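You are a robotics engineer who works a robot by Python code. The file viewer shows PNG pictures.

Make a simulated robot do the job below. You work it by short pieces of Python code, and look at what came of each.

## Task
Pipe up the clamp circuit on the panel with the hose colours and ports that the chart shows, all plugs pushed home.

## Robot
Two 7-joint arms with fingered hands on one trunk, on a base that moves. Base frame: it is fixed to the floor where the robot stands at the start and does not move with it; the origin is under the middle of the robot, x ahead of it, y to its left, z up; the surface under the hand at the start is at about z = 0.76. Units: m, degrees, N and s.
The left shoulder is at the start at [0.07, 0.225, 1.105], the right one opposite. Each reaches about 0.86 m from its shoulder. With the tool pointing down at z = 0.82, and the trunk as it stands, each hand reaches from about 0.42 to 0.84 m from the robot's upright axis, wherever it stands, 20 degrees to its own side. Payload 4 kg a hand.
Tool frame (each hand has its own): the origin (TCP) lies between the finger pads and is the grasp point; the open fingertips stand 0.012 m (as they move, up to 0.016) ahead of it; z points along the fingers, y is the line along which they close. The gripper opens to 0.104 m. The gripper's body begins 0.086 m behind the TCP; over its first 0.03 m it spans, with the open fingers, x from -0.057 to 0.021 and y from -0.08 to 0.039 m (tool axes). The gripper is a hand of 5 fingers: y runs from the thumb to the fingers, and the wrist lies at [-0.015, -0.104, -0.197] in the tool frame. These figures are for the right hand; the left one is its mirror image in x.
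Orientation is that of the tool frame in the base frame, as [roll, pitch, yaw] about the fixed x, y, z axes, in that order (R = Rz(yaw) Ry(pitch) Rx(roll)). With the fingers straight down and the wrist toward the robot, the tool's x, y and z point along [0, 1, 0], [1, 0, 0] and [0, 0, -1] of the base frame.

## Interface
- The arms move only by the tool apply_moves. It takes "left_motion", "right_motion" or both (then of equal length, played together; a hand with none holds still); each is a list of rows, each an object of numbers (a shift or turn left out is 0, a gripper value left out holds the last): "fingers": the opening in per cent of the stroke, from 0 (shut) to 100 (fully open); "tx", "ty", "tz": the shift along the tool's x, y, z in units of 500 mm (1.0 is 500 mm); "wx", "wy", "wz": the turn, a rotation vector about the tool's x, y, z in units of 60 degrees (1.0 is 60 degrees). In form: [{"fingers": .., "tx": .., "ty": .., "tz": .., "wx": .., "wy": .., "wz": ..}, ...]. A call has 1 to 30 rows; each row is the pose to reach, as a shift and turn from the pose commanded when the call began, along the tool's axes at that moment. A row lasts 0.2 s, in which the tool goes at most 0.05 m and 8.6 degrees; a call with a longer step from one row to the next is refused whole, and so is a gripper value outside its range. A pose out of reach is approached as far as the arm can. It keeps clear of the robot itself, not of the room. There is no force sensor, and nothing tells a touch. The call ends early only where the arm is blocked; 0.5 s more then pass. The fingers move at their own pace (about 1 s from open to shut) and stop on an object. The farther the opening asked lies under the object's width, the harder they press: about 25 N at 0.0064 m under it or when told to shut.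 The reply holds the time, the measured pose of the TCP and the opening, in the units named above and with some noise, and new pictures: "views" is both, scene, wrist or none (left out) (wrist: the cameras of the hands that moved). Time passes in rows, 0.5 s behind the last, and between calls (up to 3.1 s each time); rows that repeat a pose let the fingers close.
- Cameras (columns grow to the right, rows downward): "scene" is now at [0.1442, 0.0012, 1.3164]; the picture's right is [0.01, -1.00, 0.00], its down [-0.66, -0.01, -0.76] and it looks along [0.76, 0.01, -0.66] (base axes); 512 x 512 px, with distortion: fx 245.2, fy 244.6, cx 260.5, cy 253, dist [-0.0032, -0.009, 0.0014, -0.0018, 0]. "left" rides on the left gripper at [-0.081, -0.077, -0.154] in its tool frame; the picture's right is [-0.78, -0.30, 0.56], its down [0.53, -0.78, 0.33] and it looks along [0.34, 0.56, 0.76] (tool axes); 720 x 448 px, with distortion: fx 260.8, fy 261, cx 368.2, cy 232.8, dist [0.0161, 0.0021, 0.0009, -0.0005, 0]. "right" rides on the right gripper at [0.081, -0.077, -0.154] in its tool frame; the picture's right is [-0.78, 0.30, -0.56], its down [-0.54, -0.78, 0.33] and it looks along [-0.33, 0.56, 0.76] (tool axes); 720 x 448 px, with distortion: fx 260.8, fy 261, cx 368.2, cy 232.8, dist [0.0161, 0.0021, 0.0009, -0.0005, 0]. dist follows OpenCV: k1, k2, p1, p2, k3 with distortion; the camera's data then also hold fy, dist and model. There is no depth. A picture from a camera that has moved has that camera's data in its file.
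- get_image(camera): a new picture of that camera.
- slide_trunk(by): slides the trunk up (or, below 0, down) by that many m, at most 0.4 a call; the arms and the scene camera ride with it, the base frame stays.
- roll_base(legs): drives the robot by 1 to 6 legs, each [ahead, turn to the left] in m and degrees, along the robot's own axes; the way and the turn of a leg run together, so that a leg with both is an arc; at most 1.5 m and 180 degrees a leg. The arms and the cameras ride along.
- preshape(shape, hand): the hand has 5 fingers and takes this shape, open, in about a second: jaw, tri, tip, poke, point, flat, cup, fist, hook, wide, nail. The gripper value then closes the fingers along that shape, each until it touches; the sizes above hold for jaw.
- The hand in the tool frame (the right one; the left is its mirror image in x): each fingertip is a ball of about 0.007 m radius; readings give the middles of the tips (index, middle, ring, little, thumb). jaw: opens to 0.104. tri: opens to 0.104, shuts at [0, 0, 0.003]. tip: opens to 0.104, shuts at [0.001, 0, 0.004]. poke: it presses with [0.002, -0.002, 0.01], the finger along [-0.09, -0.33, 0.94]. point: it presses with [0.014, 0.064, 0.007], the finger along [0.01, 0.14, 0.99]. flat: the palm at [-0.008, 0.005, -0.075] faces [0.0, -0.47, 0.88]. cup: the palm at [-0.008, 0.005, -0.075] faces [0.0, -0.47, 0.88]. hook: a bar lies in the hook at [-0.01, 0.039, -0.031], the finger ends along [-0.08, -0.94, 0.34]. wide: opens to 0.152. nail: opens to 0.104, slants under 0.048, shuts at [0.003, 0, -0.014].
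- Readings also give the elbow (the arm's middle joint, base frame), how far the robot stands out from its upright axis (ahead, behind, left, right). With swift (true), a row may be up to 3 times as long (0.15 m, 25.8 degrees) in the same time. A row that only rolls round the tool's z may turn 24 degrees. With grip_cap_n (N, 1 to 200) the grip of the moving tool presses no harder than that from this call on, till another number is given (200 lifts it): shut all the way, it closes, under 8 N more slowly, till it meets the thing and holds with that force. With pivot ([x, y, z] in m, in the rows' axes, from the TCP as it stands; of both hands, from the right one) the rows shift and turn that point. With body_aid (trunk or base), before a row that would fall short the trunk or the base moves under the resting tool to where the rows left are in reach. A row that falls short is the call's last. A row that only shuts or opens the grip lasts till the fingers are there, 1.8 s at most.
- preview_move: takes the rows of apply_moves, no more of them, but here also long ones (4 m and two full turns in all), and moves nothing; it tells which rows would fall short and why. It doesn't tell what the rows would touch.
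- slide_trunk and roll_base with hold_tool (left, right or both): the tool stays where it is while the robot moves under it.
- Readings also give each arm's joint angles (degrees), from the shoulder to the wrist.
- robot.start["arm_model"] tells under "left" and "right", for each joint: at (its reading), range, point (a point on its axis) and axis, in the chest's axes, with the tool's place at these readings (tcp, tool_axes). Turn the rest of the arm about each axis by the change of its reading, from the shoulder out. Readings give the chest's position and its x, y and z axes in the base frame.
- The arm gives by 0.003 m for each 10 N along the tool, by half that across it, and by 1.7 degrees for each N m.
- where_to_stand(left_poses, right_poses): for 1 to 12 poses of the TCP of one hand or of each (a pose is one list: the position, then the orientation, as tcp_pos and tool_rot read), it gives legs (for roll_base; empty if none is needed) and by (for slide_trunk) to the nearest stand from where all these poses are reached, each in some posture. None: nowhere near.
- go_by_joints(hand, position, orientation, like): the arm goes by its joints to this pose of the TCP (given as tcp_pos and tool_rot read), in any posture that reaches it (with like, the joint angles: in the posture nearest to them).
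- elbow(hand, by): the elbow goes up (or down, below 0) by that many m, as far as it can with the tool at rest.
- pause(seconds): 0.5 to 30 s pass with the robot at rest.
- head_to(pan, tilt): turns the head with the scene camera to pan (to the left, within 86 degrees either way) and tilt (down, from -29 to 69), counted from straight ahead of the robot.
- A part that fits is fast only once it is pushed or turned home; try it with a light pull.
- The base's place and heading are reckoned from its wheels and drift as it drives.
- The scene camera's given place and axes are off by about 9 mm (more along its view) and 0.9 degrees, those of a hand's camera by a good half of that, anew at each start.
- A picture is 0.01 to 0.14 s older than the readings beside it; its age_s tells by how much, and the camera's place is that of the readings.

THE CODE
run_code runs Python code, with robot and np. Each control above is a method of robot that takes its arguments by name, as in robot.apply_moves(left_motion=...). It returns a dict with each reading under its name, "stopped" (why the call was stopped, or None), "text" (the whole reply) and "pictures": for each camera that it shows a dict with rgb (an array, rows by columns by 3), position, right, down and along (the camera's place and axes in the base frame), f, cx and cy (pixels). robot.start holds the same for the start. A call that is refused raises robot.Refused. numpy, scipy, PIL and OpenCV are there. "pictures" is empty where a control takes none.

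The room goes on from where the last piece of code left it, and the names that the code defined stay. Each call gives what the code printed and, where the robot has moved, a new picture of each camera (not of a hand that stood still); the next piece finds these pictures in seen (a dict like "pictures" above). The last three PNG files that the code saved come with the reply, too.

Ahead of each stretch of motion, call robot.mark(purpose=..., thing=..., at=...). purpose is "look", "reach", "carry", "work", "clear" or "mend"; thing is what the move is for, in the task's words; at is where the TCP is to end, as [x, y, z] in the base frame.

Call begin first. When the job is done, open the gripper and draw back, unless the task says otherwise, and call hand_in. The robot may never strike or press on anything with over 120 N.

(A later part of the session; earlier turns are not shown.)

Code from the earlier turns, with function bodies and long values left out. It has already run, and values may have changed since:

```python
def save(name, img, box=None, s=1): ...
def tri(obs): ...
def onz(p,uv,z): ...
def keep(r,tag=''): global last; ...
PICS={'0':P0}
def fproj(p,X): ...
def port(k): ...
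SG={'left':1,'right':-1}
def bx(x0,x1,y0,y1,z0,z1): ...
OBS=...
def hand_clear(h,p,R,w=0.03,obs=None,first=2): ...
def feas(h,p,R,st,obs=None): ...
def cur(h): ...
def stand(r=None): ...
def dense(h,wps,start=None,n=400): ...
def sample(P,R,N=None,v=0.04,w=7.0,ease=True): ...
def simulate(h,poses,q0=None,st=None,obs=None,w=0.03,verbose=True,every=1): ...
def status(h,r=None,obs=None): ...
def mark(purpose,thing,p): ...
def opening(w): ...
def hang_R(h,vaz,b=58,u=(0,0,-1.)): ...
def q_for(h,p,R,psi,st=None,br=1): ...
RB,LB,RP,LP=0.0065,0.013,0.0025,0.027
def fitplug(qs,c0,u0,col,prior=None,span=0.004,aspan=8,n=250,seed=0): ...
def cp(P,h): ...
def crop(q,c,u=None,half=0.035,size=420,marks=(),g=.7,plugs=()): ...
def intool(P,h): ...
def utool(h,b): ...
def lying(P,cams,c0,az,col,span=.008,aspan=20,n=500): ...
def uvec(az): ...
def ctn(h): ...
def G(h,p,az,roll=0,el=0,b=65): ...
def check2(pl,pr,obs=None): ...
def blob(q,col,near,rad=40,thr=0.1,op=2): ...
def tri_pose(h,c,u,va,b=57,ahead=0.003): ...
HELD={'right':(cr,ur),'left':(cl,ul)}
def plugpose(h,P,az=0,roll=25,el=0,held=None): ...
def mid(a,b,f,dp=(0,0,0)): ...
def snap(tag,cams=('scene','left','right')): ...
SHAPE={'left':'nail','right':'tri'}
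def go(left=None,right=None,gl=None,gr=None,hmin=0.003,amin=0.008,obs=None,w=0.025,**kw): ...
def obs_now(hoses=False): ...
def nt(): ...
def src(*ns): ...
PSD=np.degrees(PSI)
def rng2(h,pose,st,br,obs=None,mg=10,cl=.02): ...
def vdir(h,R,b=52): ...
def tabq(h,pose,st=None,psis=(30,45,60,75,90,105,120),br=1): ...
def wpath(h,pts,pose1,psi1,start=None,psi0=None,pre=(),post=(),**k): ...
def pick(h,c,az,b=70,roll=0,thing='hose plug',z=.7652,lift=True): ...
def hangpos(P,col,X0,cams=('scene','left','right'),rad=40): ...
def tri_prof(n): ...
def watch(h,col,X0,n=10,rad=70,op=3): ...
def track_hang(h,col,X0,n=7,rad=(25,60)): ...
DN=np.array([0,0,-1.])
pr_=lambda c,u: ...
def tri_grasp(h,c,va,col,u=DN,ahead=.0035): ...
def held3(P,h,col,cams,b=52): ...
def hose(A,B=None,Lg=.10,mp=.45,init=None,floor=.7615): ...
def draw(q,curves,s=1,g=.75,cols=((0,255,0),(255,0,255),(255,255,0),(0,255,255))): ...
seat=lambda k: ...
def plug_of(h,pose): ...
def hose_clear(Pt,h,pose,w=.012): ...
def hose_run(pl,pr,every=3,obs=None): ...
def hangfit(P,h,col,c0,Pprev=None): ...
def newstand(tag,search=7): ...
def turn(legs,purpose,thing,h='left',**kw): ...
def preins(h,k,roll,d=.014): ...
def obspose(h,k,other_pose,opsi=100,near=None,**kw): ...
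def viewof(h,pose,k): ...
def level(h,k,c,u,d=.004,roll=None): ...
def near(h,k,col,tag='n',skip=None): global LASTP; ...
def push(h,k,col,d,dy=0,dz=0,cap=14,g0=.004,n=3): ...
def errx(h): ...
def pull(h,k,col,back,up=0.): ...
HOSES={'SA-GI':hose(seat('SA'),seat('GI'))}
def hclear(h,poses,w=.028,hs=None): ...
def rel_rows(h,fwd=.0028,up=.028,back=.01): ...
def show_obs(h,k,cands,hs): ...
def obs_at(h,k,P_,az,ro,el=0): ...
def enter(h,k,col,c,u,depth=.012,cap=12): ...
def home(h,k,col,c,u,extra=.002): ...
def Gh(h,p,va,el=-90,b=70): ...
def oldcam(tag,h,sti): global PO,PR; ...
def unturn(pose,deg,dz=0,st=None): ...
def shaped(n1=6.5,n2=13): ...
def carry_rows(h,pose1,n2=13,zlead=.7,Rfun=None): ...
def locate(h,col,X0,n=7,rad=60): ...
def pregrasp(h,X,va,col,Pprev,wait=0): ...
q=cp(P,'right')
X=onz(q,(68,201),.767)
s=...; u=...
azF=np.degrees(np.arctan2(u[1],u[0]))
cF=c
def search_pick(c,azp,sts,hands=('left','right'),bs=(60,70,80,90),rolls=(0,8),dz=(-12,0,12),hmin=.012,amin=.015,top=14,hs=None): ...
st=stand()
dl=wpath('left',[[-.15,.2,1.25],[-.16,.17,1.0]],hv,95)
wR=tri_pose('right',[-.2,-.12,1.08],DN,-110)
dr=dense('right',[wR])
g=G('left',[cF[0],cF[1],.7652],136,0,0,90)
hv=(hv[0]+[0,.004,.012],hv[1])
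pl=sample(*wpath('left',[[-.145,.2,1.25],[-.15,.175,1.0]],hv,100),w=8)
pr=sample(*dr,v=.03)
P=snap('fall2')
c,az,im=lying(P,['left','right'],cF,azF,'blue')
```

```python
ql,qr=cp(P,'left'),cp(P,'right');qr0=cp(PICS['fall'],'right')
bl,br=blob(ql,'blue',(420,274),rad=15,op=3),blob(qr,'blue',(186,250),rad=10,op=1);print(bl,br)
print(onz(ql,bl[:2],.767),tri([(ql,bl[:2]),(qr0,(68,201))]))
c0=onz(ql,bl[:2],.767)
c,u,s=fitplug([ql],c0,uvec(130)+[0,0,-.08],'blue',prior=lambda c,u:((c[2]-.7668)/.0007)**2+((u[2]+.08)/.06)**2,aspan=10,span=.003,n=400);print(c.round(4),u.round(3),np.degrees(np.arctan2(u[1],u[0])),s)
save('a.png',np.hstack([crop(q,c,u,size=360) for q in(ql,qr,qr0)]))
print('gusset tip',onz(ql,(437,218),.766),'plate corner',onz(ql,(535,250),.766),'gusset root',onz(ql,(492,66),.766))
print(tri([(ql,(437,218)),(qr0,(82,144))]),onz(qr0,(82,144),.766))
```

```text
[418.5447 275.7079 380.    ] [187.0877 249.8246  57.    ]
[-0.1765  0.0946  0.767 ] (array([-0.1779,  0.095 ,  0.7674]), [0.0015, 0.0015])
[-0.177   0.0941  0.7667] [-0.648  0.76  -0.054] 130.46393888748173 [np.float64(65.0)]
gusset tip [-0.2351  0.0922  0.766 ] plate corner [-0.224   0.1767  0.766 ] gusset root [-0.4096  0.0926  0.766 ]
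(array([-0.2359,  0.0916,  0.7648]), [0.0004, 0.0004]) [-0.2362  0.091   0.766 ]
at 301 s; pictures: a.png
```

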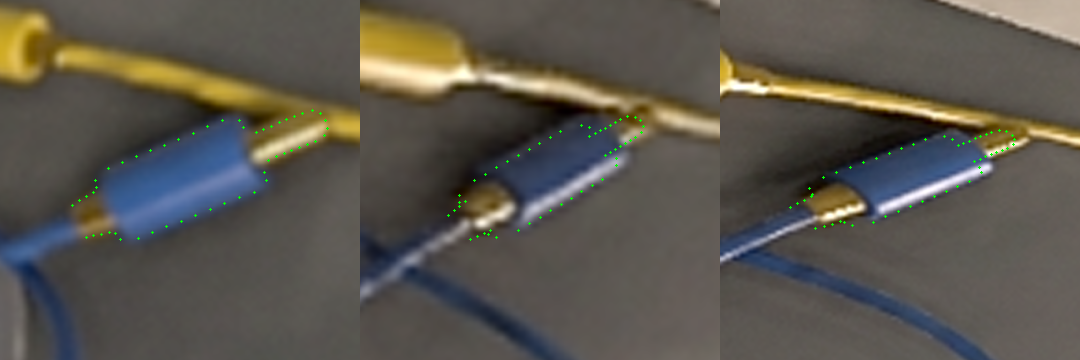

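```python
for j,yy in enumerate((.092,-.162)):
    for i in range(4): OBS['gs%d%d'%(j,i)]=bx(-.33,-.235-.016*i,yy-.003,yy+.003,.76+.04*i,.80+.04*i)
_m=mark
mark=lambda p,t,x:_m('mend',t,x)
ok=pick('left',[-.1775,.0945],134,b=90,thing='fallen blue hose plug')
mark=_m
P=snap('f3');q=intool(P,'left');save('a.png',crop(q,ctn('left'),size=420))
way=[G('left',P_,az_,ro,0,90) for P_,az_,ro in[([-.165,.125,.88],125,10),([-.145,.18,.99],90,40),([-.14,.205,1.09],50,68),([-.135,.19,1.19],15,85)]]
up=way[-1];pl=sample(*dense('left',way),v=.035,w=8);pl=pl[:-1]+[(up[0]+[0,0,d],up[1]) for d in(0,.012,.023,.034,.045,.056,.068,.08)]
o=simulate('left',pl,obs=obs_now(),every=3);print(len(pl))
```

```text
left at [-0.1758  0.0927  0.7505] err [-0.7 -2.9  2.6] [-0.5  0.1 -0.3] q [  62.   14. -112.   49.  -52.   64.   59.] psi 106 arm 45 chart w 0.0199 z 1.303 t 308.6
width 0.0199 [-0.0036, 0.0181, -0.0165] [-0.0023, -0.0112, -0.0169]
left at [-0.1758  0.0927  0.7745] err [0.8 0.6 1.4] [-0.1 -0.3 -0.2] q [  65.   16. -113.   56.  -53.   63.   62.] psi 106 arm 59 chart w 0.0044 z 1.304 t 310.0
width 0.0044
0 [-0.174  0.096  0.786] q [  68.   17. -115.   59.  -53.   62.   64.] psi 108 mg 32 arm 66 hand 24 gs00 step 3
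3 [-0.161  0.126  0.87 ] q [  80.   25. -115.   78.  -65.   64.   72.] psi 108 mg 32 arm 80 hand 52 gs02 step 7
6 [-0.144  0.158  0.933] q [  89.   32. -115.   95.  -81.   65.   71.] psi 108 mg 32 arm 129 hand 42 chart step 6
9 [-0.135  0.179  0.983] q [  96.   39. -117.  110.  -98.   65.   67.] psi 108 mg 30 arm 160 hand 31 chart step 5
12 [-0.132  0.189  1.033] q [ 104.   51. -120.  121. -105.   55.   50.] psi 108 mg 27 arm 190 hand 44 chart step 7
15 [-0.131  0.194  1.084] q [ 114.   62. -128.  126. -103.   41.   23.] psi 108 mg 19 arm 229 hand 74 chart step 10
18 [-0.132  0.187  1.144] q [ 118.   68. -127.  118.  -65.   39.  -30.] psi 104 mg 20 arm 281 hand 120 chart step 18
21 [-0.134  0.175  1.189] q [ 120.   66. -126.  110.  -41.   46.  -60.] psi 104 mg 21 arm 272 hand 140 lt step 4
24 [-0.134  0.175  1.223] q [ 127.   65. -129.  110.  -38.   49.  -58.] psi 104 mg 18 arm 285 hand 155 lt step 2
27 [-0.134  0.175  1.257] q [ 133.   64. -130.  109.  -35.   52.  -57.] psi 104 mg 17 arm 301 hand 169 panel step 2
28 [-0.134  0.175  1.269] q [ 135.   64. -131.  108.  -34.   53.  -57.] psi 104 mg 16 arm 307 hand 170 panel step 2
29
at 310 s; pictures: scene, left, a.png
```

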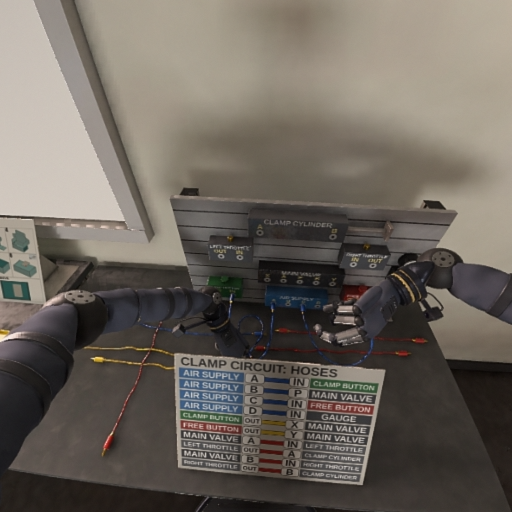

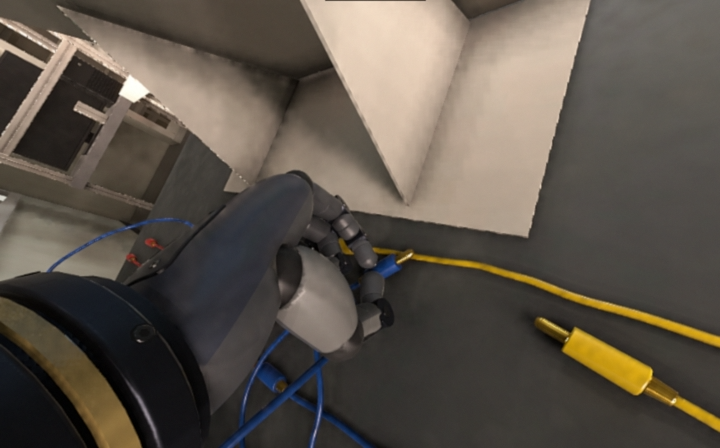

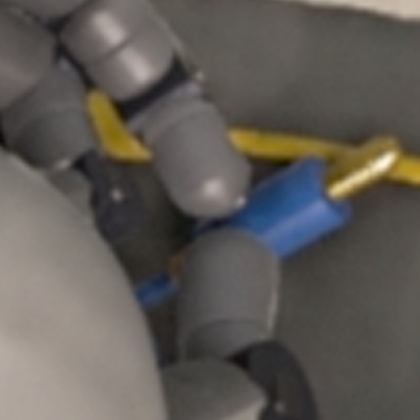

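```python
ql,qr=cp(P,'left'),cp(P,'right')
tipL=np.array([411.5,254.]);print(onz(ql,tipL,.766),onz(ql,tipL,.768))
c,u,s=fitplug([ql,qr],[-.179,.093,.7668],uvec(130),'blue',prior=lambda c,u:((c[2]-.7668)/.001)**2+((u[2]+.03)/.08)**2,aspan=12,span=.004,n=500);print(c.round(4),u.round(3),np.degrees(np.arctan2(u[1],u[0])),s)
save('a.png',np.hstack([crop(q,c,u,size=560,half=.05) for q in(ql,qr)]))
```

```text
[-0.1965  0.1096  0.766 ] [-0.1962  0.1107  0.768 ]
[-0.1806  0.0914  0.7676] [-0.672  0.74   0.018] 132.23018614858242 [np.float64(42.0), np.float64(15.0)]
at 310 s; pictures: a.png
```

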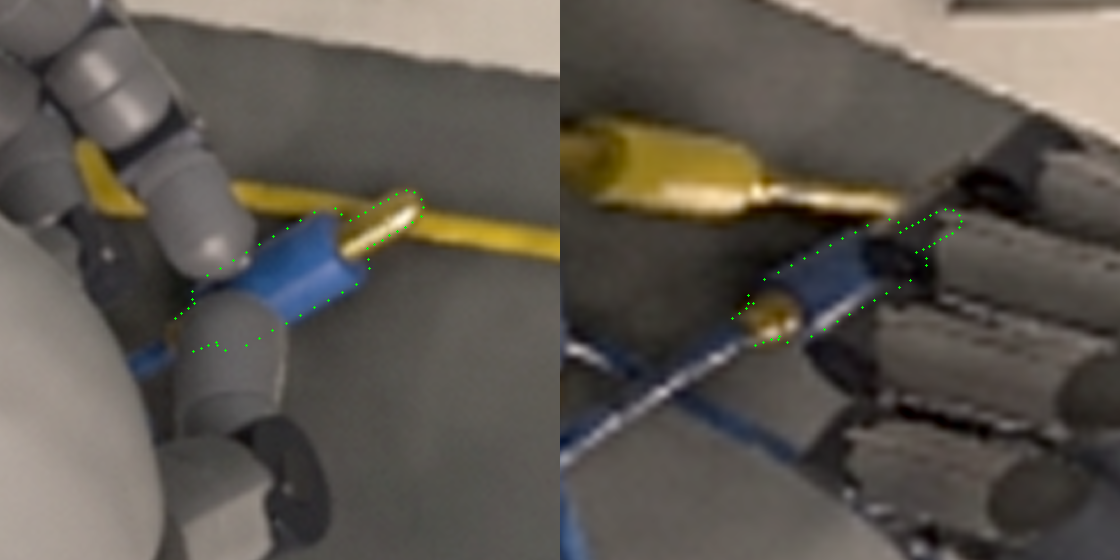

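```python
cP=np.array([-.1799,.0915,.7673])-.003*uvec(132)+.0012*uvec(42)
g=G('left',cP,132,0,0,90);mark('mend','fallen blue hose plug',g[0])
rows=[(g[0]+[0,0,d],g[1]) for d in(.021,.02,.019,.018,.012,.006,.002,0,0)]
ok=go(left=rows+[g]*5,gl=[opening(.0215)]*9+[0]*5,grip_cap_n=7,obs=nt())
print(last['left_grip_width'],last['left_fingertips'][0],last['left_fingertips'][4])
P=snap('f4');save('a.png',np.hstack([crop(cp(P,x),cP,size=500,half=.04) for x in SG]))
```

```text
left at [-0.1753  0.0882  0.7526] err [-0.4 -1.3  2.2] [-0.3  0.1  0.1] q [  62.   13. -112.   48.  -52.   65.   58.] psi 106 arm 45 chart w 0.0134 z 1.304 t 314.9
0.0134 [-0.0028, 0.0143, -0.0149] [-0.0026, -0.0097, -0.0159]
at 315 s; pictures: scene, left, a.png
```

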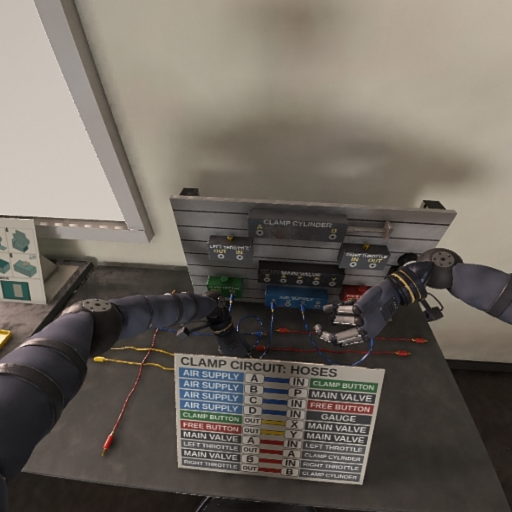

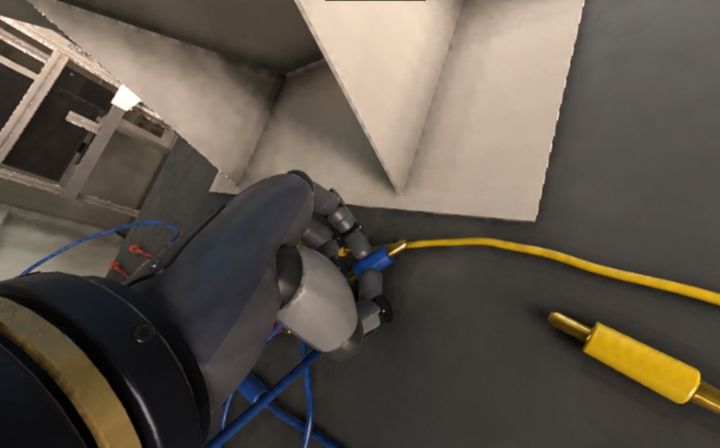

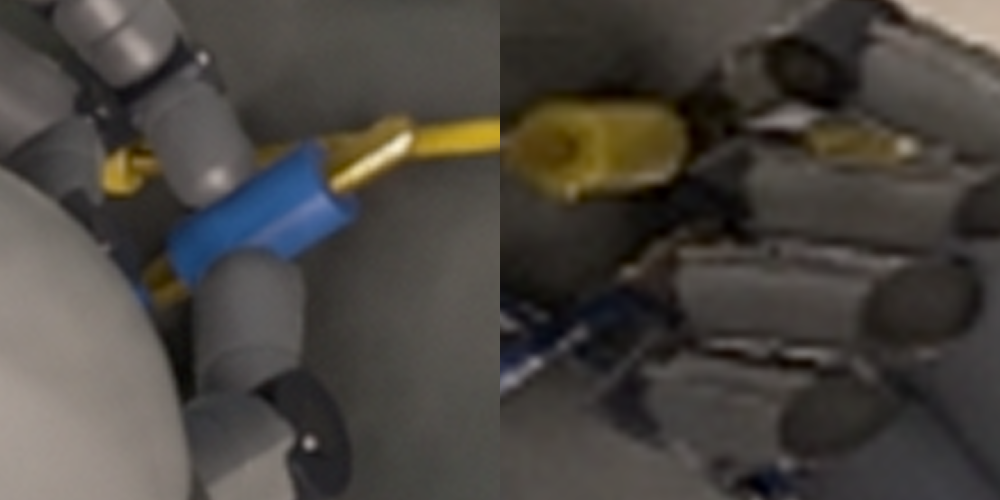

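```python
ok=go(left=[(g[0]+[0,0,d],g[1]) for d in(.0015,.003,.006,.011,.018,.025)],gl=0,grip_cap_n=6,obs=nt())
print(last['left_grip_width'],last['left_fingertips'][0],last['left_fingertips'][4])
P=snap('f5');save('a.png',np.hstack([crop(cp(P,x),cP+[0,0,.025],size=500,half=.04) for x in SG]))
```

```text
left at [-0.1753  0.0882  0.7776] err [ 0.7 -0.1  0.1] [-0.2 -0.2  0. ] q [  66.   16. -113.   55.  -53.   64.   62.] psi 106 arm 58 chart w 0.0129 z 1.303 t 316.5
0.0129 [-0.0028, 0.0143, -0.0149] [-0.0026, -0.0097, -0.0159]
at 317 s; pictures: scene, left, a.png
```

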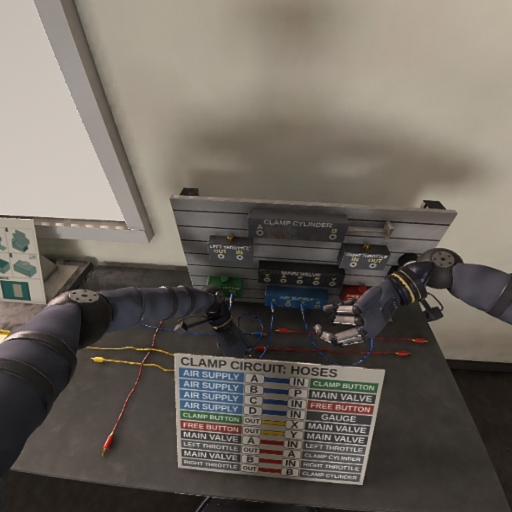

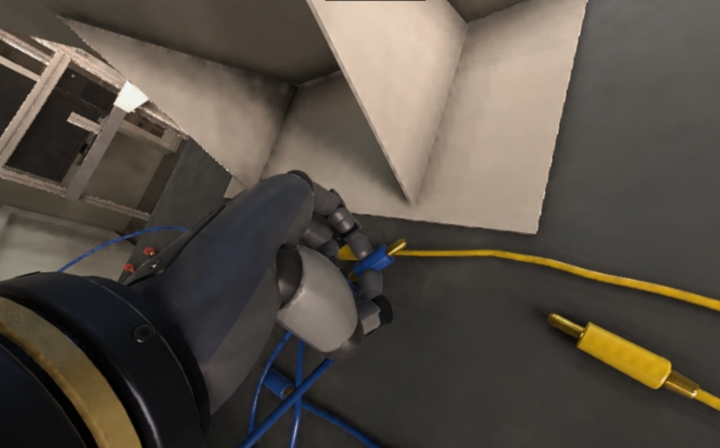

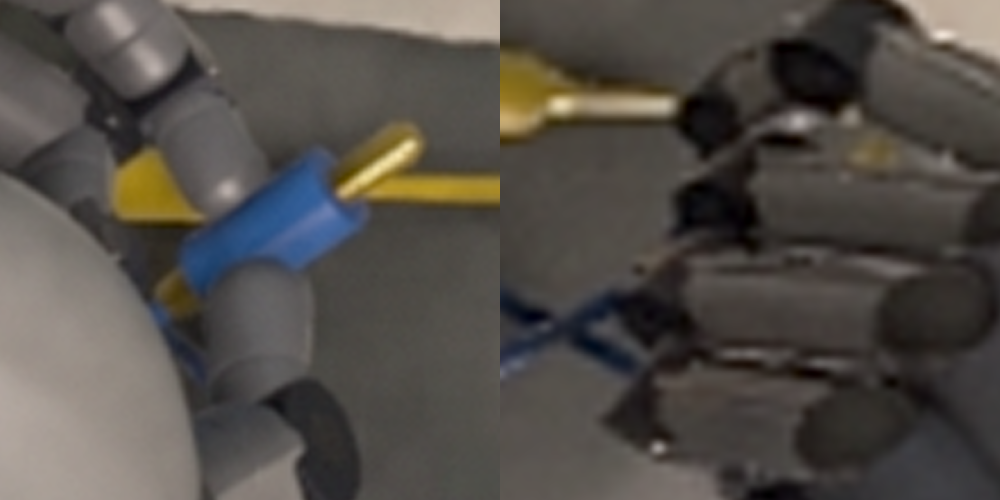

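```python
way=[G('left',P_,az_,ro,0,90) for P_,az_,ro in[([-.165,.085,.88],118,6),([-.135,.075,.98],85,28),([-.12,.06,1.08],45,58),([-.11,.05,1.17],10,85)]]
up=way[-1];pl=sample(*dense('left',way),v=.035,w=8.3,ease=False);pl=pl+[(up[0]+[0,0,d],up[1]) for d in(.014,.026,.038,.05,.064,.085,.12,.16,.2,.24,.28,.305,.318)]
wR=tri_pose('right',[-.215,-.045,1.082],DN,-120);prr=sample(*dense('right',[wR]),N=7);pr=[cur('right')]*(len(pl)-7)+prr
print(len(pl));o=simulate('left',pl,obs=obs_now(),every=3);check2(pl,pr)
if len(pl)<=34:
    mark('mend','fallen blue hose',pl[-1][0])
    ok=go(left=pl,right=pr,gl=0)
    P=snap('f6')
```

```text
32
0 [-0.171  0.087  0.812] q [  69.   17. -111.   62.  -58.   67.   65.] psi 104 mg 36 arm 67 hand 35 gs01 step 7
3 [-0.152  0.08   0.902] q [  81.   18. -111.   77.  -68.   72.   66.] psi 104 mg 36 arm 74 hand 52 lt step 5
6 [-0.13   0.073  0.958] q [  88.   19. -110.   89.  -80.   74.   61.] psi 104 mg 37 arm 104 hand 49 chart step 4
9 [-0.12   0.063  1.012] q [  94.   25. -108.  103.  -91.   69.   52.] psi 104 mg 39 arm 157 hand 59 chart step 4
12 [-0.114  0.051  1.062] q [  99.   33. -108.  113.  -99.   59.   38.] psi 104 mg 39 arm 205 hand 77 chart step 5
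15 [-0.111  0.042  1.115] q [ 103.   43. -110.  115.  -88.   43.    7.] psi 104 mg 37 arm 225 hand 101 cyl step 13
18 [-0.11   0.035  1.169] q [ 104.   47. -111.  107.  -51.   37.  -45.] psi 104 mg 36 arm 200 hand 96 panel step 19
21 [-0.11   0.035  1.207] q [ 109.   47. -110.  107.  -48.   40.  -43.] psi 104 mg 37 arm 217 hand 100 cyl step 2
24 [-0.11   0.035  1.254] q [ 115.   46. -110.  106.  -44.   44.  -42.] psi 104 mg 37 arm 242 hand 107 cyl step 3
27 [-0.11   0.035  1.369] q [ 127.   43. -108.   98.  -34.   55.  -40.] psi 104 mg 39 arm 275 hand 175 cyl step 4
30 [-0.11   0.035  1.474] q [ 135.   37. -106.   84.  -27.   68.  -39.] psi 104 mg 35 arm 256 hand 248 wall step 4
31 [-0.11   0.035  1.487] q [ 136.   36. -105.   81.  -26.   69.  -38.] psi 104 mg 34 arm 253 hand 248 wall step 2
left n 32 min mg 34 arm 65 hand 35 minq6 37 end q [ 136.   36. -105.   81.  -26.   69.  -38.]
right n 32 min mg 51 arm 146 hand 49 minq6 41 end q [ 69.  61. -84. 122. -49.  41.  45.]
sep 132
left at [-0.1099  0.0351  1.4867] err [0.3 0.5 0.4] [-0.1 -0.1 -0.2] q [122.  37. -83.  81. -42.  77. -29.] psi 86 arm 354 wall w 0.0122 z 1.302 t 324.2
right at [-0.2165 -0.0476  1.087 ] err [ 0.5 -0.3  0.1] [0. 0. 0.] q [ 67.  61. -81. 122. -51.  42.  46.] psi 87 arm 152 chart w 0.0407 z 1.302 t 324.2
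at 324 s; pictures: scene, right, left
```

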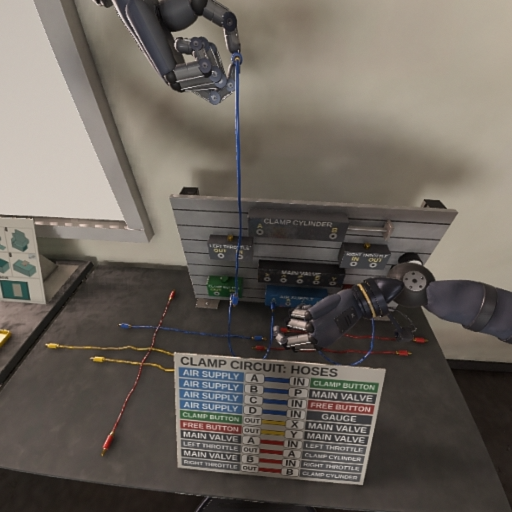

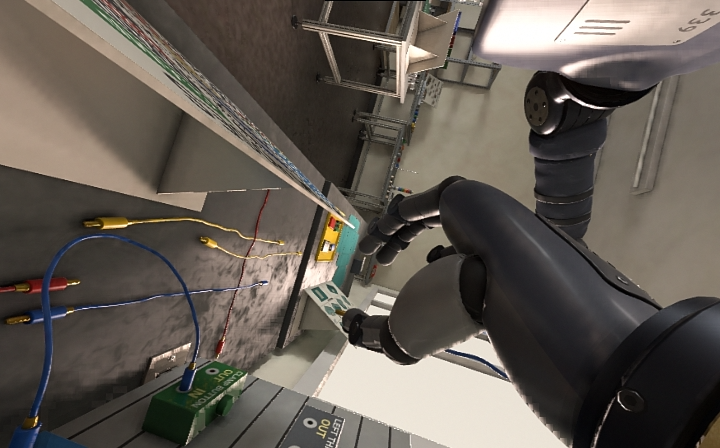

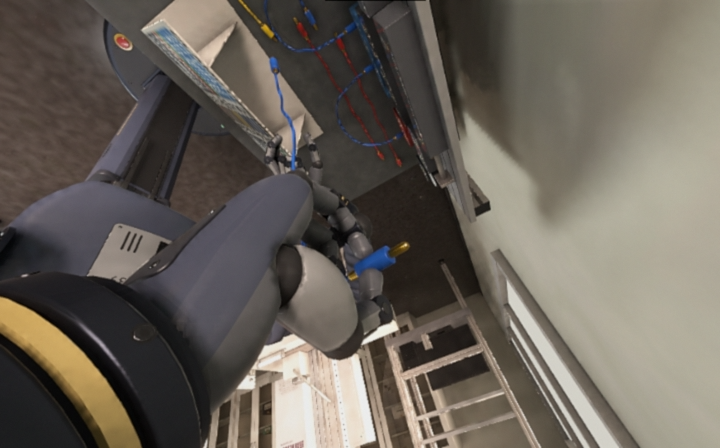

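```python
def track2(col,X0,cams,n=7,rad=(14,30)):
    Xs=[];X0=np.array(X0,float)
    for i in range(n):
        P=snap('t',cams=cams);ob=[]
        for x,rd in zip(cams,rad):
            q=cp(P,x);b=blob(q,col,fproj(q,X0)[0],rad=rd,op=2,thr=.15)
            if b is not None: ob.append((q,b[:2]))
        if len(ob)==2: X,e=tri(ob);Xs.append(np.r_[X,e[0]])
    Xs=np.array(Xs);m=(Xs.max(0)+Xs.min(0))/2;amp=(Xs.max(0)-Xs.min(0))/2
    print(len(Xs),'mean',m[:3].round(4),'amp',(amp[:3]*1e3).round(1),'res %.1f'%(m[3]*1e3));return m[:3],amp[:3],P
X0=tri([(cp(P,'scene'),(234,300)),(cp(P,'left'),(273,64))]);print(X0)
keep(robot.pause(seconds=4))
X,amp,Pp=track2('blue',X0[0]+[-.005,-.005,0],('scene','left'))
save('a.png',np.hstack([crop(cp(Pp,x),X,DN,size=360,half=.05) for x in('scene','left')]))
```

```text
(array([-0.1643,  0.0655,  1.0739]), [0.0004, 0.0004])
7 mean [-0.1691  0.0359  1.0704] amp [1.8 4.9 1.2] res 0.4
at 332 s; pictures: scene, a.png
```

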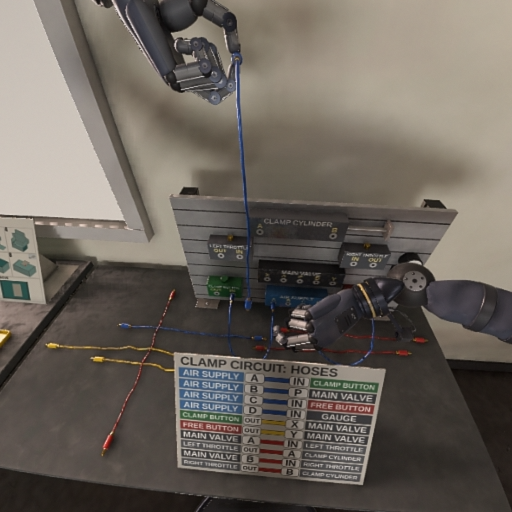

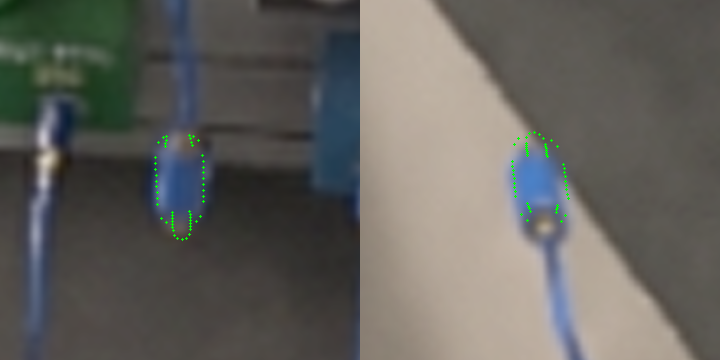

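```python
def hangfit(P,h,col,c0,Pprev=None,other=False):
    pr_=lambda c,u:((u[0]**2+u[1]**2)/.06**2);o='left' if h=='right' else 'right'
    q=cp(P,h);sets={'own':[q],'+scene':[q,cp(P,'scene')]}
    if other: sets['+other']=[q,cp(P,o)]
    if Pprev: sets['+prevscene']=[q,cp(Pprev,'scene')]
    out={}
    for nm,qs in sets.items():
        c,u,s=fitplug(qs,c0,DN,col,prior=pr_,aspan=5,span=.004,n=120);print(nm,c.round(4),u.round(3),[float(x) for x in s]);out[nm]=(c,u)
    c=np.median([x[0] for k,x in out.items()],0);u=np.median([x[1] for x in out.values()],0);u/=np.linalg.norm(u)
    ft=np.array(last[h+'_fingertips'])[[0,1,4]];p,R=cur(h)
    return c,u,np.hstack([crop(x,c,u,marks=[ft@R.T+p],size=330) for x in[q,cp(P,'scene')]+([cp(P,o)] if other else [])])
def swing(h,col,X,n=7):
    bs=[]
    for i in range(n):
        q=cp(snap('t',cams=(h,)),h);b=blob(q,col,fproj(q,X)[0],rad=30,op=3);bs.append([np.nan]*3 if b is None else b)
    a=np.ptp(np.array(bs),axis=0)/2;print('swing px',a.round(1));return a
def pregrasp(h,X,va,col,Pprev=None,wait=0,other=False):
    tp=tri_pose(h,X,DN,va);pre=(tp[0]+.025*vdir(h,tp[1],57),tp[1]);rows=sample(*dense(h,[pre]),v=.025,N=5);w0=last[h+'_grip_width']
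    ok=go(**{h:rows,'g'+h[0]:[opening(w) for w in np.linspace(w0,.038,4)[1:]]})
    if wait: keep(robot.pause(seconds=wait))
    swing(h,col,X);P=snap('pg');c,u,im=hangfit(P,h,col,X,Pprev,other);save('a.png',im);return c,u
mark('mend','hanging plug of the fallen blue hose',tri_pose('right',X,DN,-120)[0])
c,u=pregrasp('right',X,-120,'blue',other=True);print(last['left_grip_width'])
```

```text
right at [-0.1831  0.0116  1.0753] err [1.5 1.1 1.4] [ 0.   0.1 -0.1] q [ 69.  48. -83. 113. -55.  40.  51.] psi 84 arm 145 chart w 0.0382 z 1.302 t 333.8
swing px [0.1 0.1 8. ]
own [-0.1693  0.0352  1.0768] [-0.03  -0.01  -0.999] [67.0]
+scene [-0.1696  0.0348  1.0761] [-0.018  0.071 -0.997] [63.0, 24.0]
+other [-0.169   0.038   1.0768] [-0.013  0.115 -0.993] [65.0, 45.0]
0.0121
at 334 s; pictures: scene, right, a.png
```

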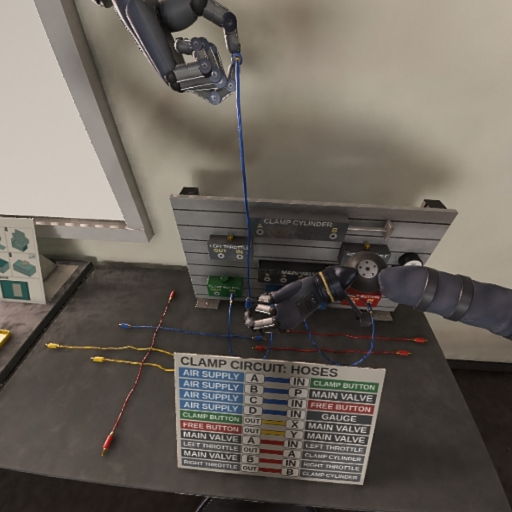

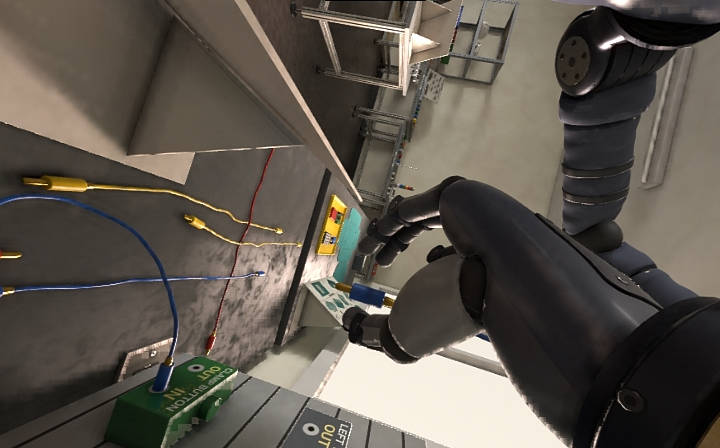

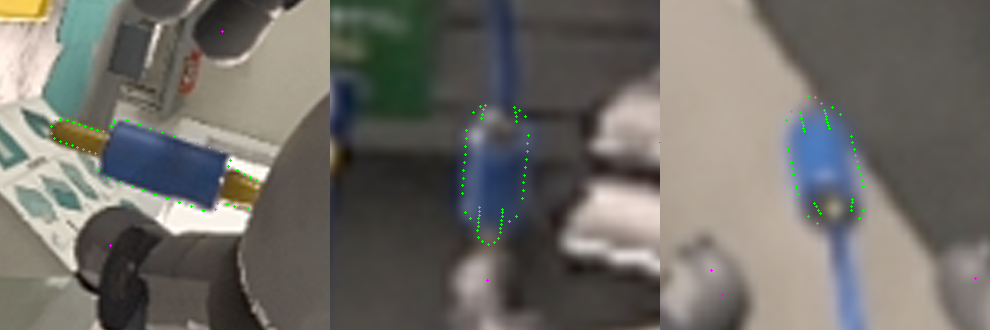

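```python
ok=tri_grasp('right',c+[0,.0005,0],-120,'blue',u=u)
P=snap('f7');save('a.png',held3(P,'right','blue',('right','left')))
HELD['left']=(ctn('left')+[0,.002,0],utool('left',88))
def seesaw_plan(h1,hangxy,zhang=1.082,va=120,az2=20,psi1=90,psi2=103,w=7.5,show=True):
    """h1 (nail, plug pointing to the index side) goes down into the hang attitude, the other goes up"""
    h2='left' if h1=='right' else 'right';s=SG[h1];hd=stand()[2]
    hi=plugpose(h2,[0,0,1.5],hd+s*az2,55,20);Hh=hose(plug_of(h2,hi));hg=Hh[-1]+.021*DN;d=np.r_[hangxy,zhang]-hg;hi=(hi[0]+d,hi[1]);hg=hg+d
    R=hang_R(h1,hd+s*va,57);rel=(hg+[0,0,.008]+.004*vdir(h1,R,57)-R@ctn(h1),R)
    a,b=cur(h1)[0],cur(h2)[0];lat=s*np.array([-np.sin(np.radians(hd)),np.cos(np.radians(hd)),0])
    d1=wpath(h1,[a*.68+rel[0]*.32+.075*lat,a*.3+rel[0]*.7+.075*lat],rel,psi1);d2=wpath(h2,[b*.75+hi[0]*.25-.06*lat,b*.35+hi[0]*.65-.07*lat],hi,psi2)
    n=max(len(sample(*d1,w=w)),len(sample(*d2,w=w)));D={h1:sample(*d1,N=n,w=w),h2:sample(*d2,N=n,w=w)}
    if show: check2(D['left'],D['right']);hose_run(D['left'],D['right'],3)
    return D,hg
D,hg=seesaw_plan('left',[-.17,.035],va=116,az2=16)
```

```text
right at [-0.1707  0.0327  1.0821] err [-0.9  0.1  0.5] [-0.   0.1  0. ] q [ 66.  44. -80. 109. -51.  40.  47.] psi 81 arm 135 cyl w 0.0083 z 1.302 t 336.8
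width 0.0083 [[0.0081, 0.011, 0.0045], [-0.008, 0.0116, 0.0045], [0.0001, -0.0117, 0.0032]]
right held c [3.1 1.7 7.7] z0 5.1 b 49.4 yaw 0.5 [55.0, 43.0]
left n 20 min mg 38 arm 174 hand 73 minq6 53 end q [ 71.  47. -82. 104. -45.  53.  39.]
right n 20 min mg 30 arm 136 hand 73 minq6 41 end q [122.  25. -69. 101. -97.  85.   4.]
sep 118
0 dist 0.401 ends 0.378 low 1.103 xmin -0.190 clear L 28 R 9 room 117 chart
3 dist 0.302 ends 0.286 low 1.153 xmin -0.268 clear L 29 R 6 room 157 chart
6 dist 0.205 ends 0.196 low 1.207 xmin -0.304 clear L 26 R 4 room 163 cyl
9 dist 0.141 ends 0.134 low 1.265 xmin -0.320 clear L 22 R 3 room 177 cyl
12 dist 0.182 ends 0.167 low 1.227 xmin -0.310 clear L 23 R 4 room 181 cyl
15 dist 0.278 ends 0.254 low 1.170 xmin -0.261 clear L 31 R 5 room 170 chart
18 dist 0.398 ends 0.370 low 1.115 xmin -0.190 clear L 24 R 14 room 127 chart
19 dist 0.416 ends 0.389 low 1.108 xmin -0.170 clear L 20 R 19 room 122 chart
at 337 s; pictures: scene, right, a.png
```

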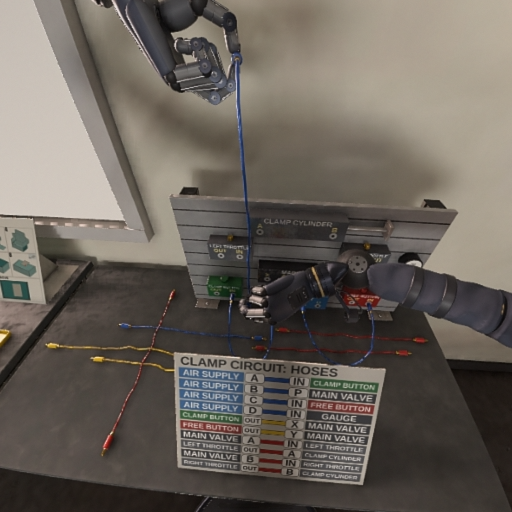

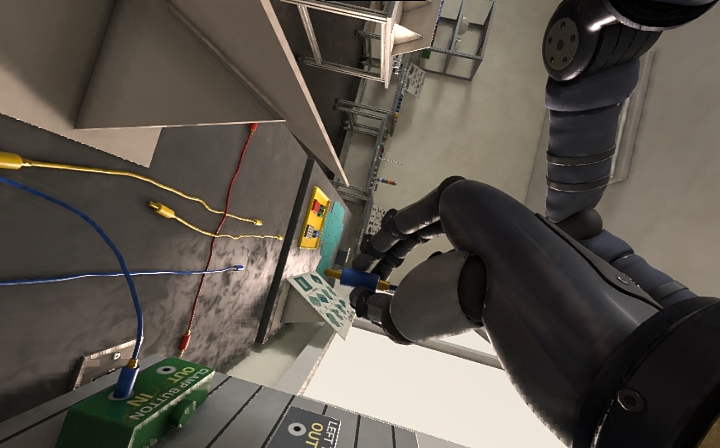

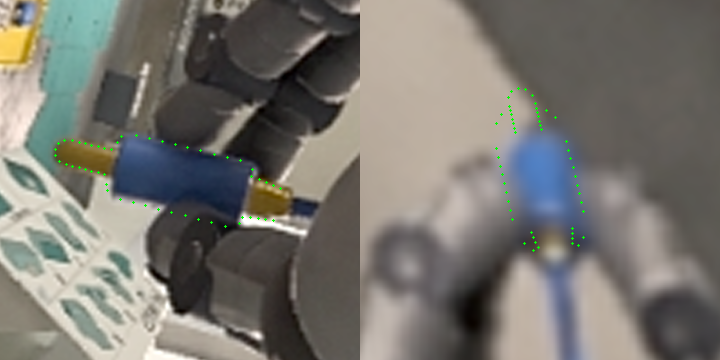

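```python
def seesaw_go(D,hg,h1,col,thing,va=120):
    h2='left' if h1=='right' else 'right';mark('carry',thing,D[h2][-1][0])
    if not go(left=D['left'],right=D['right'],gl=0,gr=0): return None
    print('widths',last[h1+'_grip_width'],last[h2+'_grip_width'])
    if last[h2+'_grip_width']<.004: print('UPPER GRIP LOST');return None
    p0=cur(h1);tp=(hg-.0035*DN-p0[1]@np.array([0,0,.0036]),p0[1]);pre=(tp[0]+.04*vdir(h1,p0[1],57),p0[1]);mark('reach','hanging plug of the '+thing,tp[0])
    if not go(**{h1:[p0,p0]+sample(*dense(h1,[pre]),N=5),'g'+h1[0]:[opening(w) for w in(.03,.04,.05,.06,.07,.08,.09)]}): return None
    keep(robot.preshape(shape='tri',hand=h1));SHAPE[h1]='tri';keep(robot.pause(seconds=2))
    return True
ok=seesaw_go(D,hg,'left','blue','third blue hose')
if ok: X,amp,P=locate('left','blue',hg)
```

```text
left at [-0.1652  0.0266  1.0841] err [ 0.2 -0.3 -0. ] [ 0.1  0.1 -0.3] q [  90.   45. -107.  103.  -24.   45.   24.] psi 101 arm 175 panel w 0.0114 z 1.301 t 341.4
right at [-0.1206  0.0504  1.5023] err [-1.3  0.3 -0.1] [ 0.1  0.  -0.1] q [126.  26. -74. 101. -94.  82.   4.] psi 97 arm 330 chart w 0.0082 z 1.301 t 341.4
widths 0.0114 0.0082
left at [-0.1914  0.0723  1.0875] err [-0.2  2.5  0.6] [ 0.1 -0.  -0.3] q [  92.   54. -109.  109.  -25.   48.   21.] psi 102 arm 192 chart w 0.0914 z 1.300 t 344.3
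swing px [0.2 0.1] blob [383.9 293.  448. ]
own dist 0.235 scene dist 0.222 score 24
[-0.1718  0.0418  1.0825]
at 347 s; pictures: scene, right, left, a.png
```

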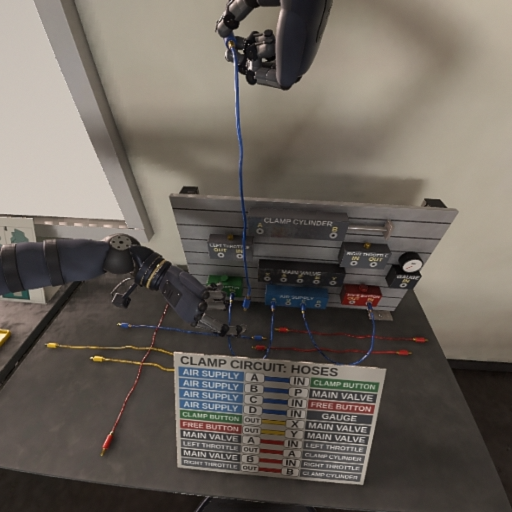

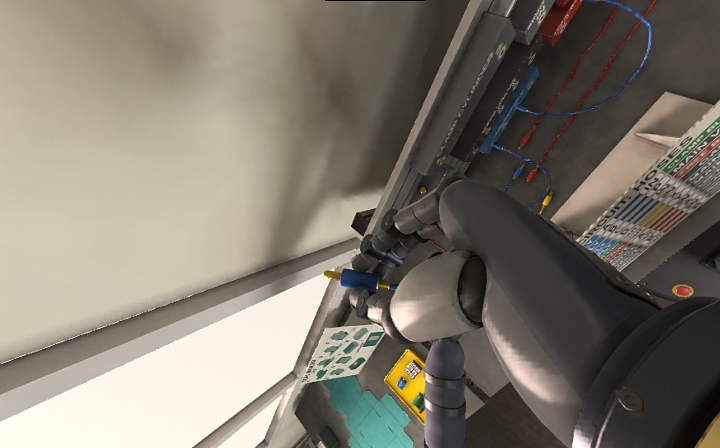

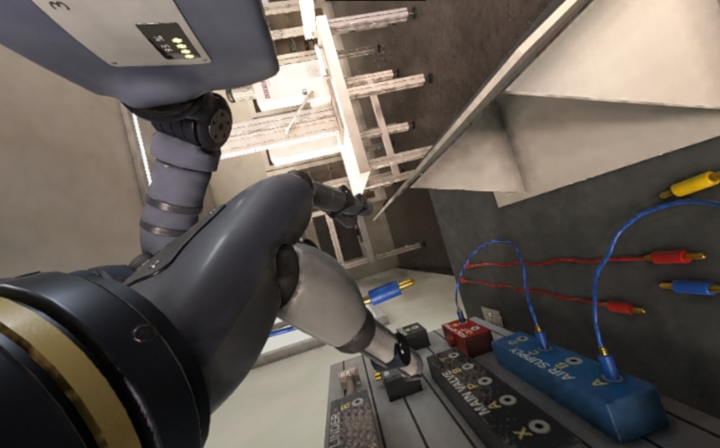

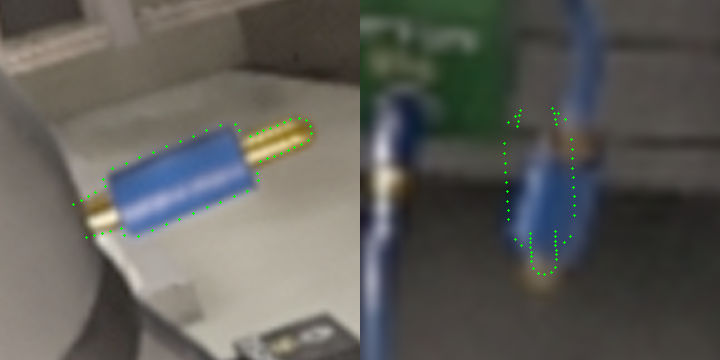

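```python
def freefit(P,h,col,X,extra=()):
    qs=[cp(P,h),cp(P,'scene')]+list(extra);c,u,s=fitplug(qs,X,DN,col,prior=lambda c,u:((u[0]**2+u[1]**2)/.2**2),aspan=15,span=.005,n=500)
    print(c.round(4),u.round(3),[float(x) for x in s]);save('a.png',np.hstack([crop(x,c,u,size=360) for x in qs]));return c,u
c,u=freefit(P,'left','blue',X+[0,-.004,0])
```

```text
[-0.1716  0.0397  1.0817] [-0.114  0.078 -0.99 ] [76.0, 19.0]
at 347 s; pictures: a.png
```

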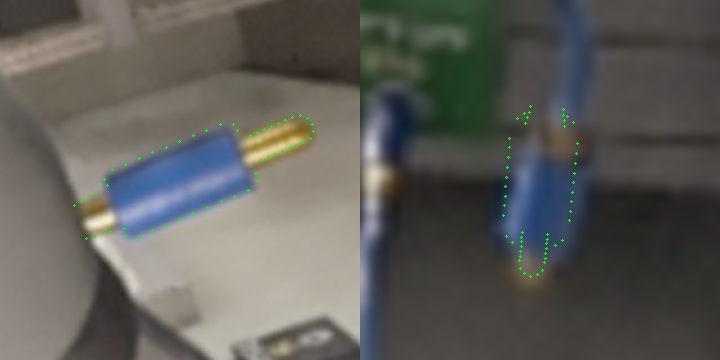

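```python
def tri_grasp(h,c,va,col,u=DN,ahead=.0035):
    tp=tri_pose(h,c,u,va,ahead=ahead);p0=cur(h);w0=last[h+'_grip_width']
    if w0>.05: fs,ws=(.12,.32,.55,.75,.92,1),(.07,.052,.04,.033,.029,.026)
    else: fs,ws=(.35,.7,.92,1),(.034,.031,.028,.025)
    ok=go(**{h:[mid(p0,tp,f) for f in fs]+[tp]*5,'g'+h[0]:[opening(w) for w in ws]+[0]*5},grip_cap_n=5)
    print('width',last[h+'_grip_width'],[last[h+'_fingertips'][i] for i in(0,1,4)])
    return ok
ok=tri_grasp('left',np.array([-.1714,.038,1.0815]),120,'blue',u=np.array([-.11,.11,-.99]))
P=snap('b1h');save('a.png',held3(P,'left','blue',('left',),b=54))
```

```text
left at [-0.1723  0.04    1.0873] err [-0.4  1.2  1.3] [-0.3 -0.3 -0. ] q [  96.   44. -111.  103.  -25.   49.   32.] psi 104 arm 173 panel w 0.0091 z 1.300 t 350.7
width 0.0091 [[-0.0085, 0.0081, 0.0042], [0.0086, 0.0097, 0.0037], [0.0003, -0.0144, 0.0022]]
left held c [-2.8 -2.5  6.9] z0 4.9 b 54.9 yaw -0.5 [61.0]
at 351 s; pictures: scene, left, a.png
```

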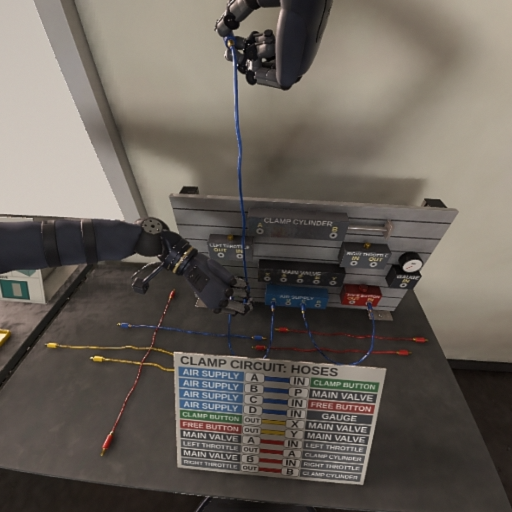

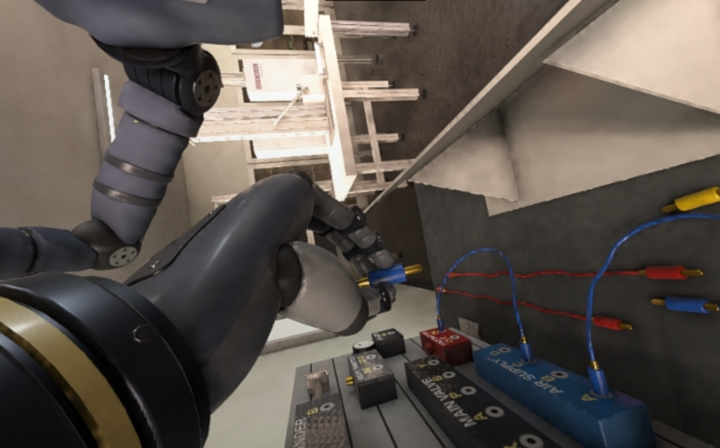

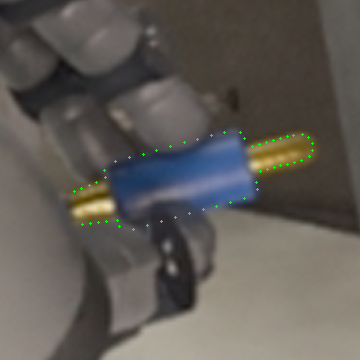

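```python
turn([[0,-27]],'carry','third blue hose')
P=newstand('st4');status('left');status('right')
tl=preins('left','SD',12);print(hand_clear('left',*plugpose('left',port('SD')-[LB,0,0],0,12),.026,obs_now()),hclear('left',[tl,plugpose('left',port('SD')-[LB,0,0],0,12)]));tabq('left',tl,psis=(90,105,120))
show_obs('right','SD',[([-.12,.16,.05],28,45,0),([-.12,.17,.055],30,52,0),([-.11,.19,.05],28,55,0),([-.12,.21,.04],32,55,0),([-.11,.22,.04],28,58,0)],list(HOSES.values()))
```

```text
None [0.0882, 0.08, -37.9] 0.0091 0.008 352.9
st4 scene 10; st4 left 0; st4 right 5; ba med 0.21 out 2/650 Z0 0.8475 stand [ 0.6977 -0.0603] -14.82 tips [ 1.7 -0.  -2.2  0.2 -1.9 -0.2  0.7  0.9]
  scene [-1.4 -0.6 -0.1] [-0.71  0.27 -0.87]
  left [-6.2  4.1  1.9] [-0.72  0.11 -0.49]
  right [0.1 0.6 5.4] [-0.3   0.14  0.39]
stand [ -0.625  -0.021 -23.188   1.299]
left at [-0.1949 -0.1726  1.088 ] err [0. 0. 0.] [ 0.  0. -0.] q [  96.   44. -111.  103.  -25.   49.   33.] psi 104 arm 76 cyl w 0.0091 z 1.299 t 352.9
right at [-0.1445 -0.1865  1.5016] err [0. 0. 0.] [ 0. -0. -0.] q [126.  26. -74. 101. -94.  82.   4.] psi 97 arm 417 chart w 0.0080 z 1.299 t 352.9
(np.float64(-0.00042598027708683553), 'pSC', np.int64(7)) [3, 3]
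  psi 90 [  64.    4. -102.   63. -136.   96.   19.] arm 47 Ez 1.151
  psi 105 [  72.    1. -116.   63. -122.   89.   24.] arm 50 Ez 1.187
  psi 120 [  78.   -3. -130.   63. -109.   82.   28.] arm 50 Ez 1.220
[-0.12, 0.16, 0.05] 28 45 0 d 0.34 elev 44 graze 18 [210. 305.] hand 63 hose 25 [  76.   36. -110.   83.  -96.   32.  -66.] 8..128(e83)
[-0.12, 0.17, 0.055] 30 52 0 d 0.35 elev 40 graze 15 [215. 294.] hand 65 hose 32 [  76.   36. -108.   76.  -75.   35.  -87.] 0..128(e76)
[-0.11, 0.19, 0.05] 28 55 0 d 0.36 elev 36 graze 13 [219. 313.] hand 64 hose 43 [  74.   34. -107.   69.  -66.   38.  -95.] -4..128(e69)
[-0.12, 0.21, 0.04] 32 55 0 d 0.37 elev 33 graze 13 [192. 311.] hand 83 hose 61 [  72.   35. -105.   64.  -60.   41. -106.] -4..132(e64)
[-0.11, 0.22, 0.04] 28 58 0 d 0.38 elev 31 graze 12 [208. 328.] hand 84 hose 66 [  72.   34. -105.   59.  -56.   43. -106.] -4..132(e59)
at 353 s; pictures: scene, right, left
```

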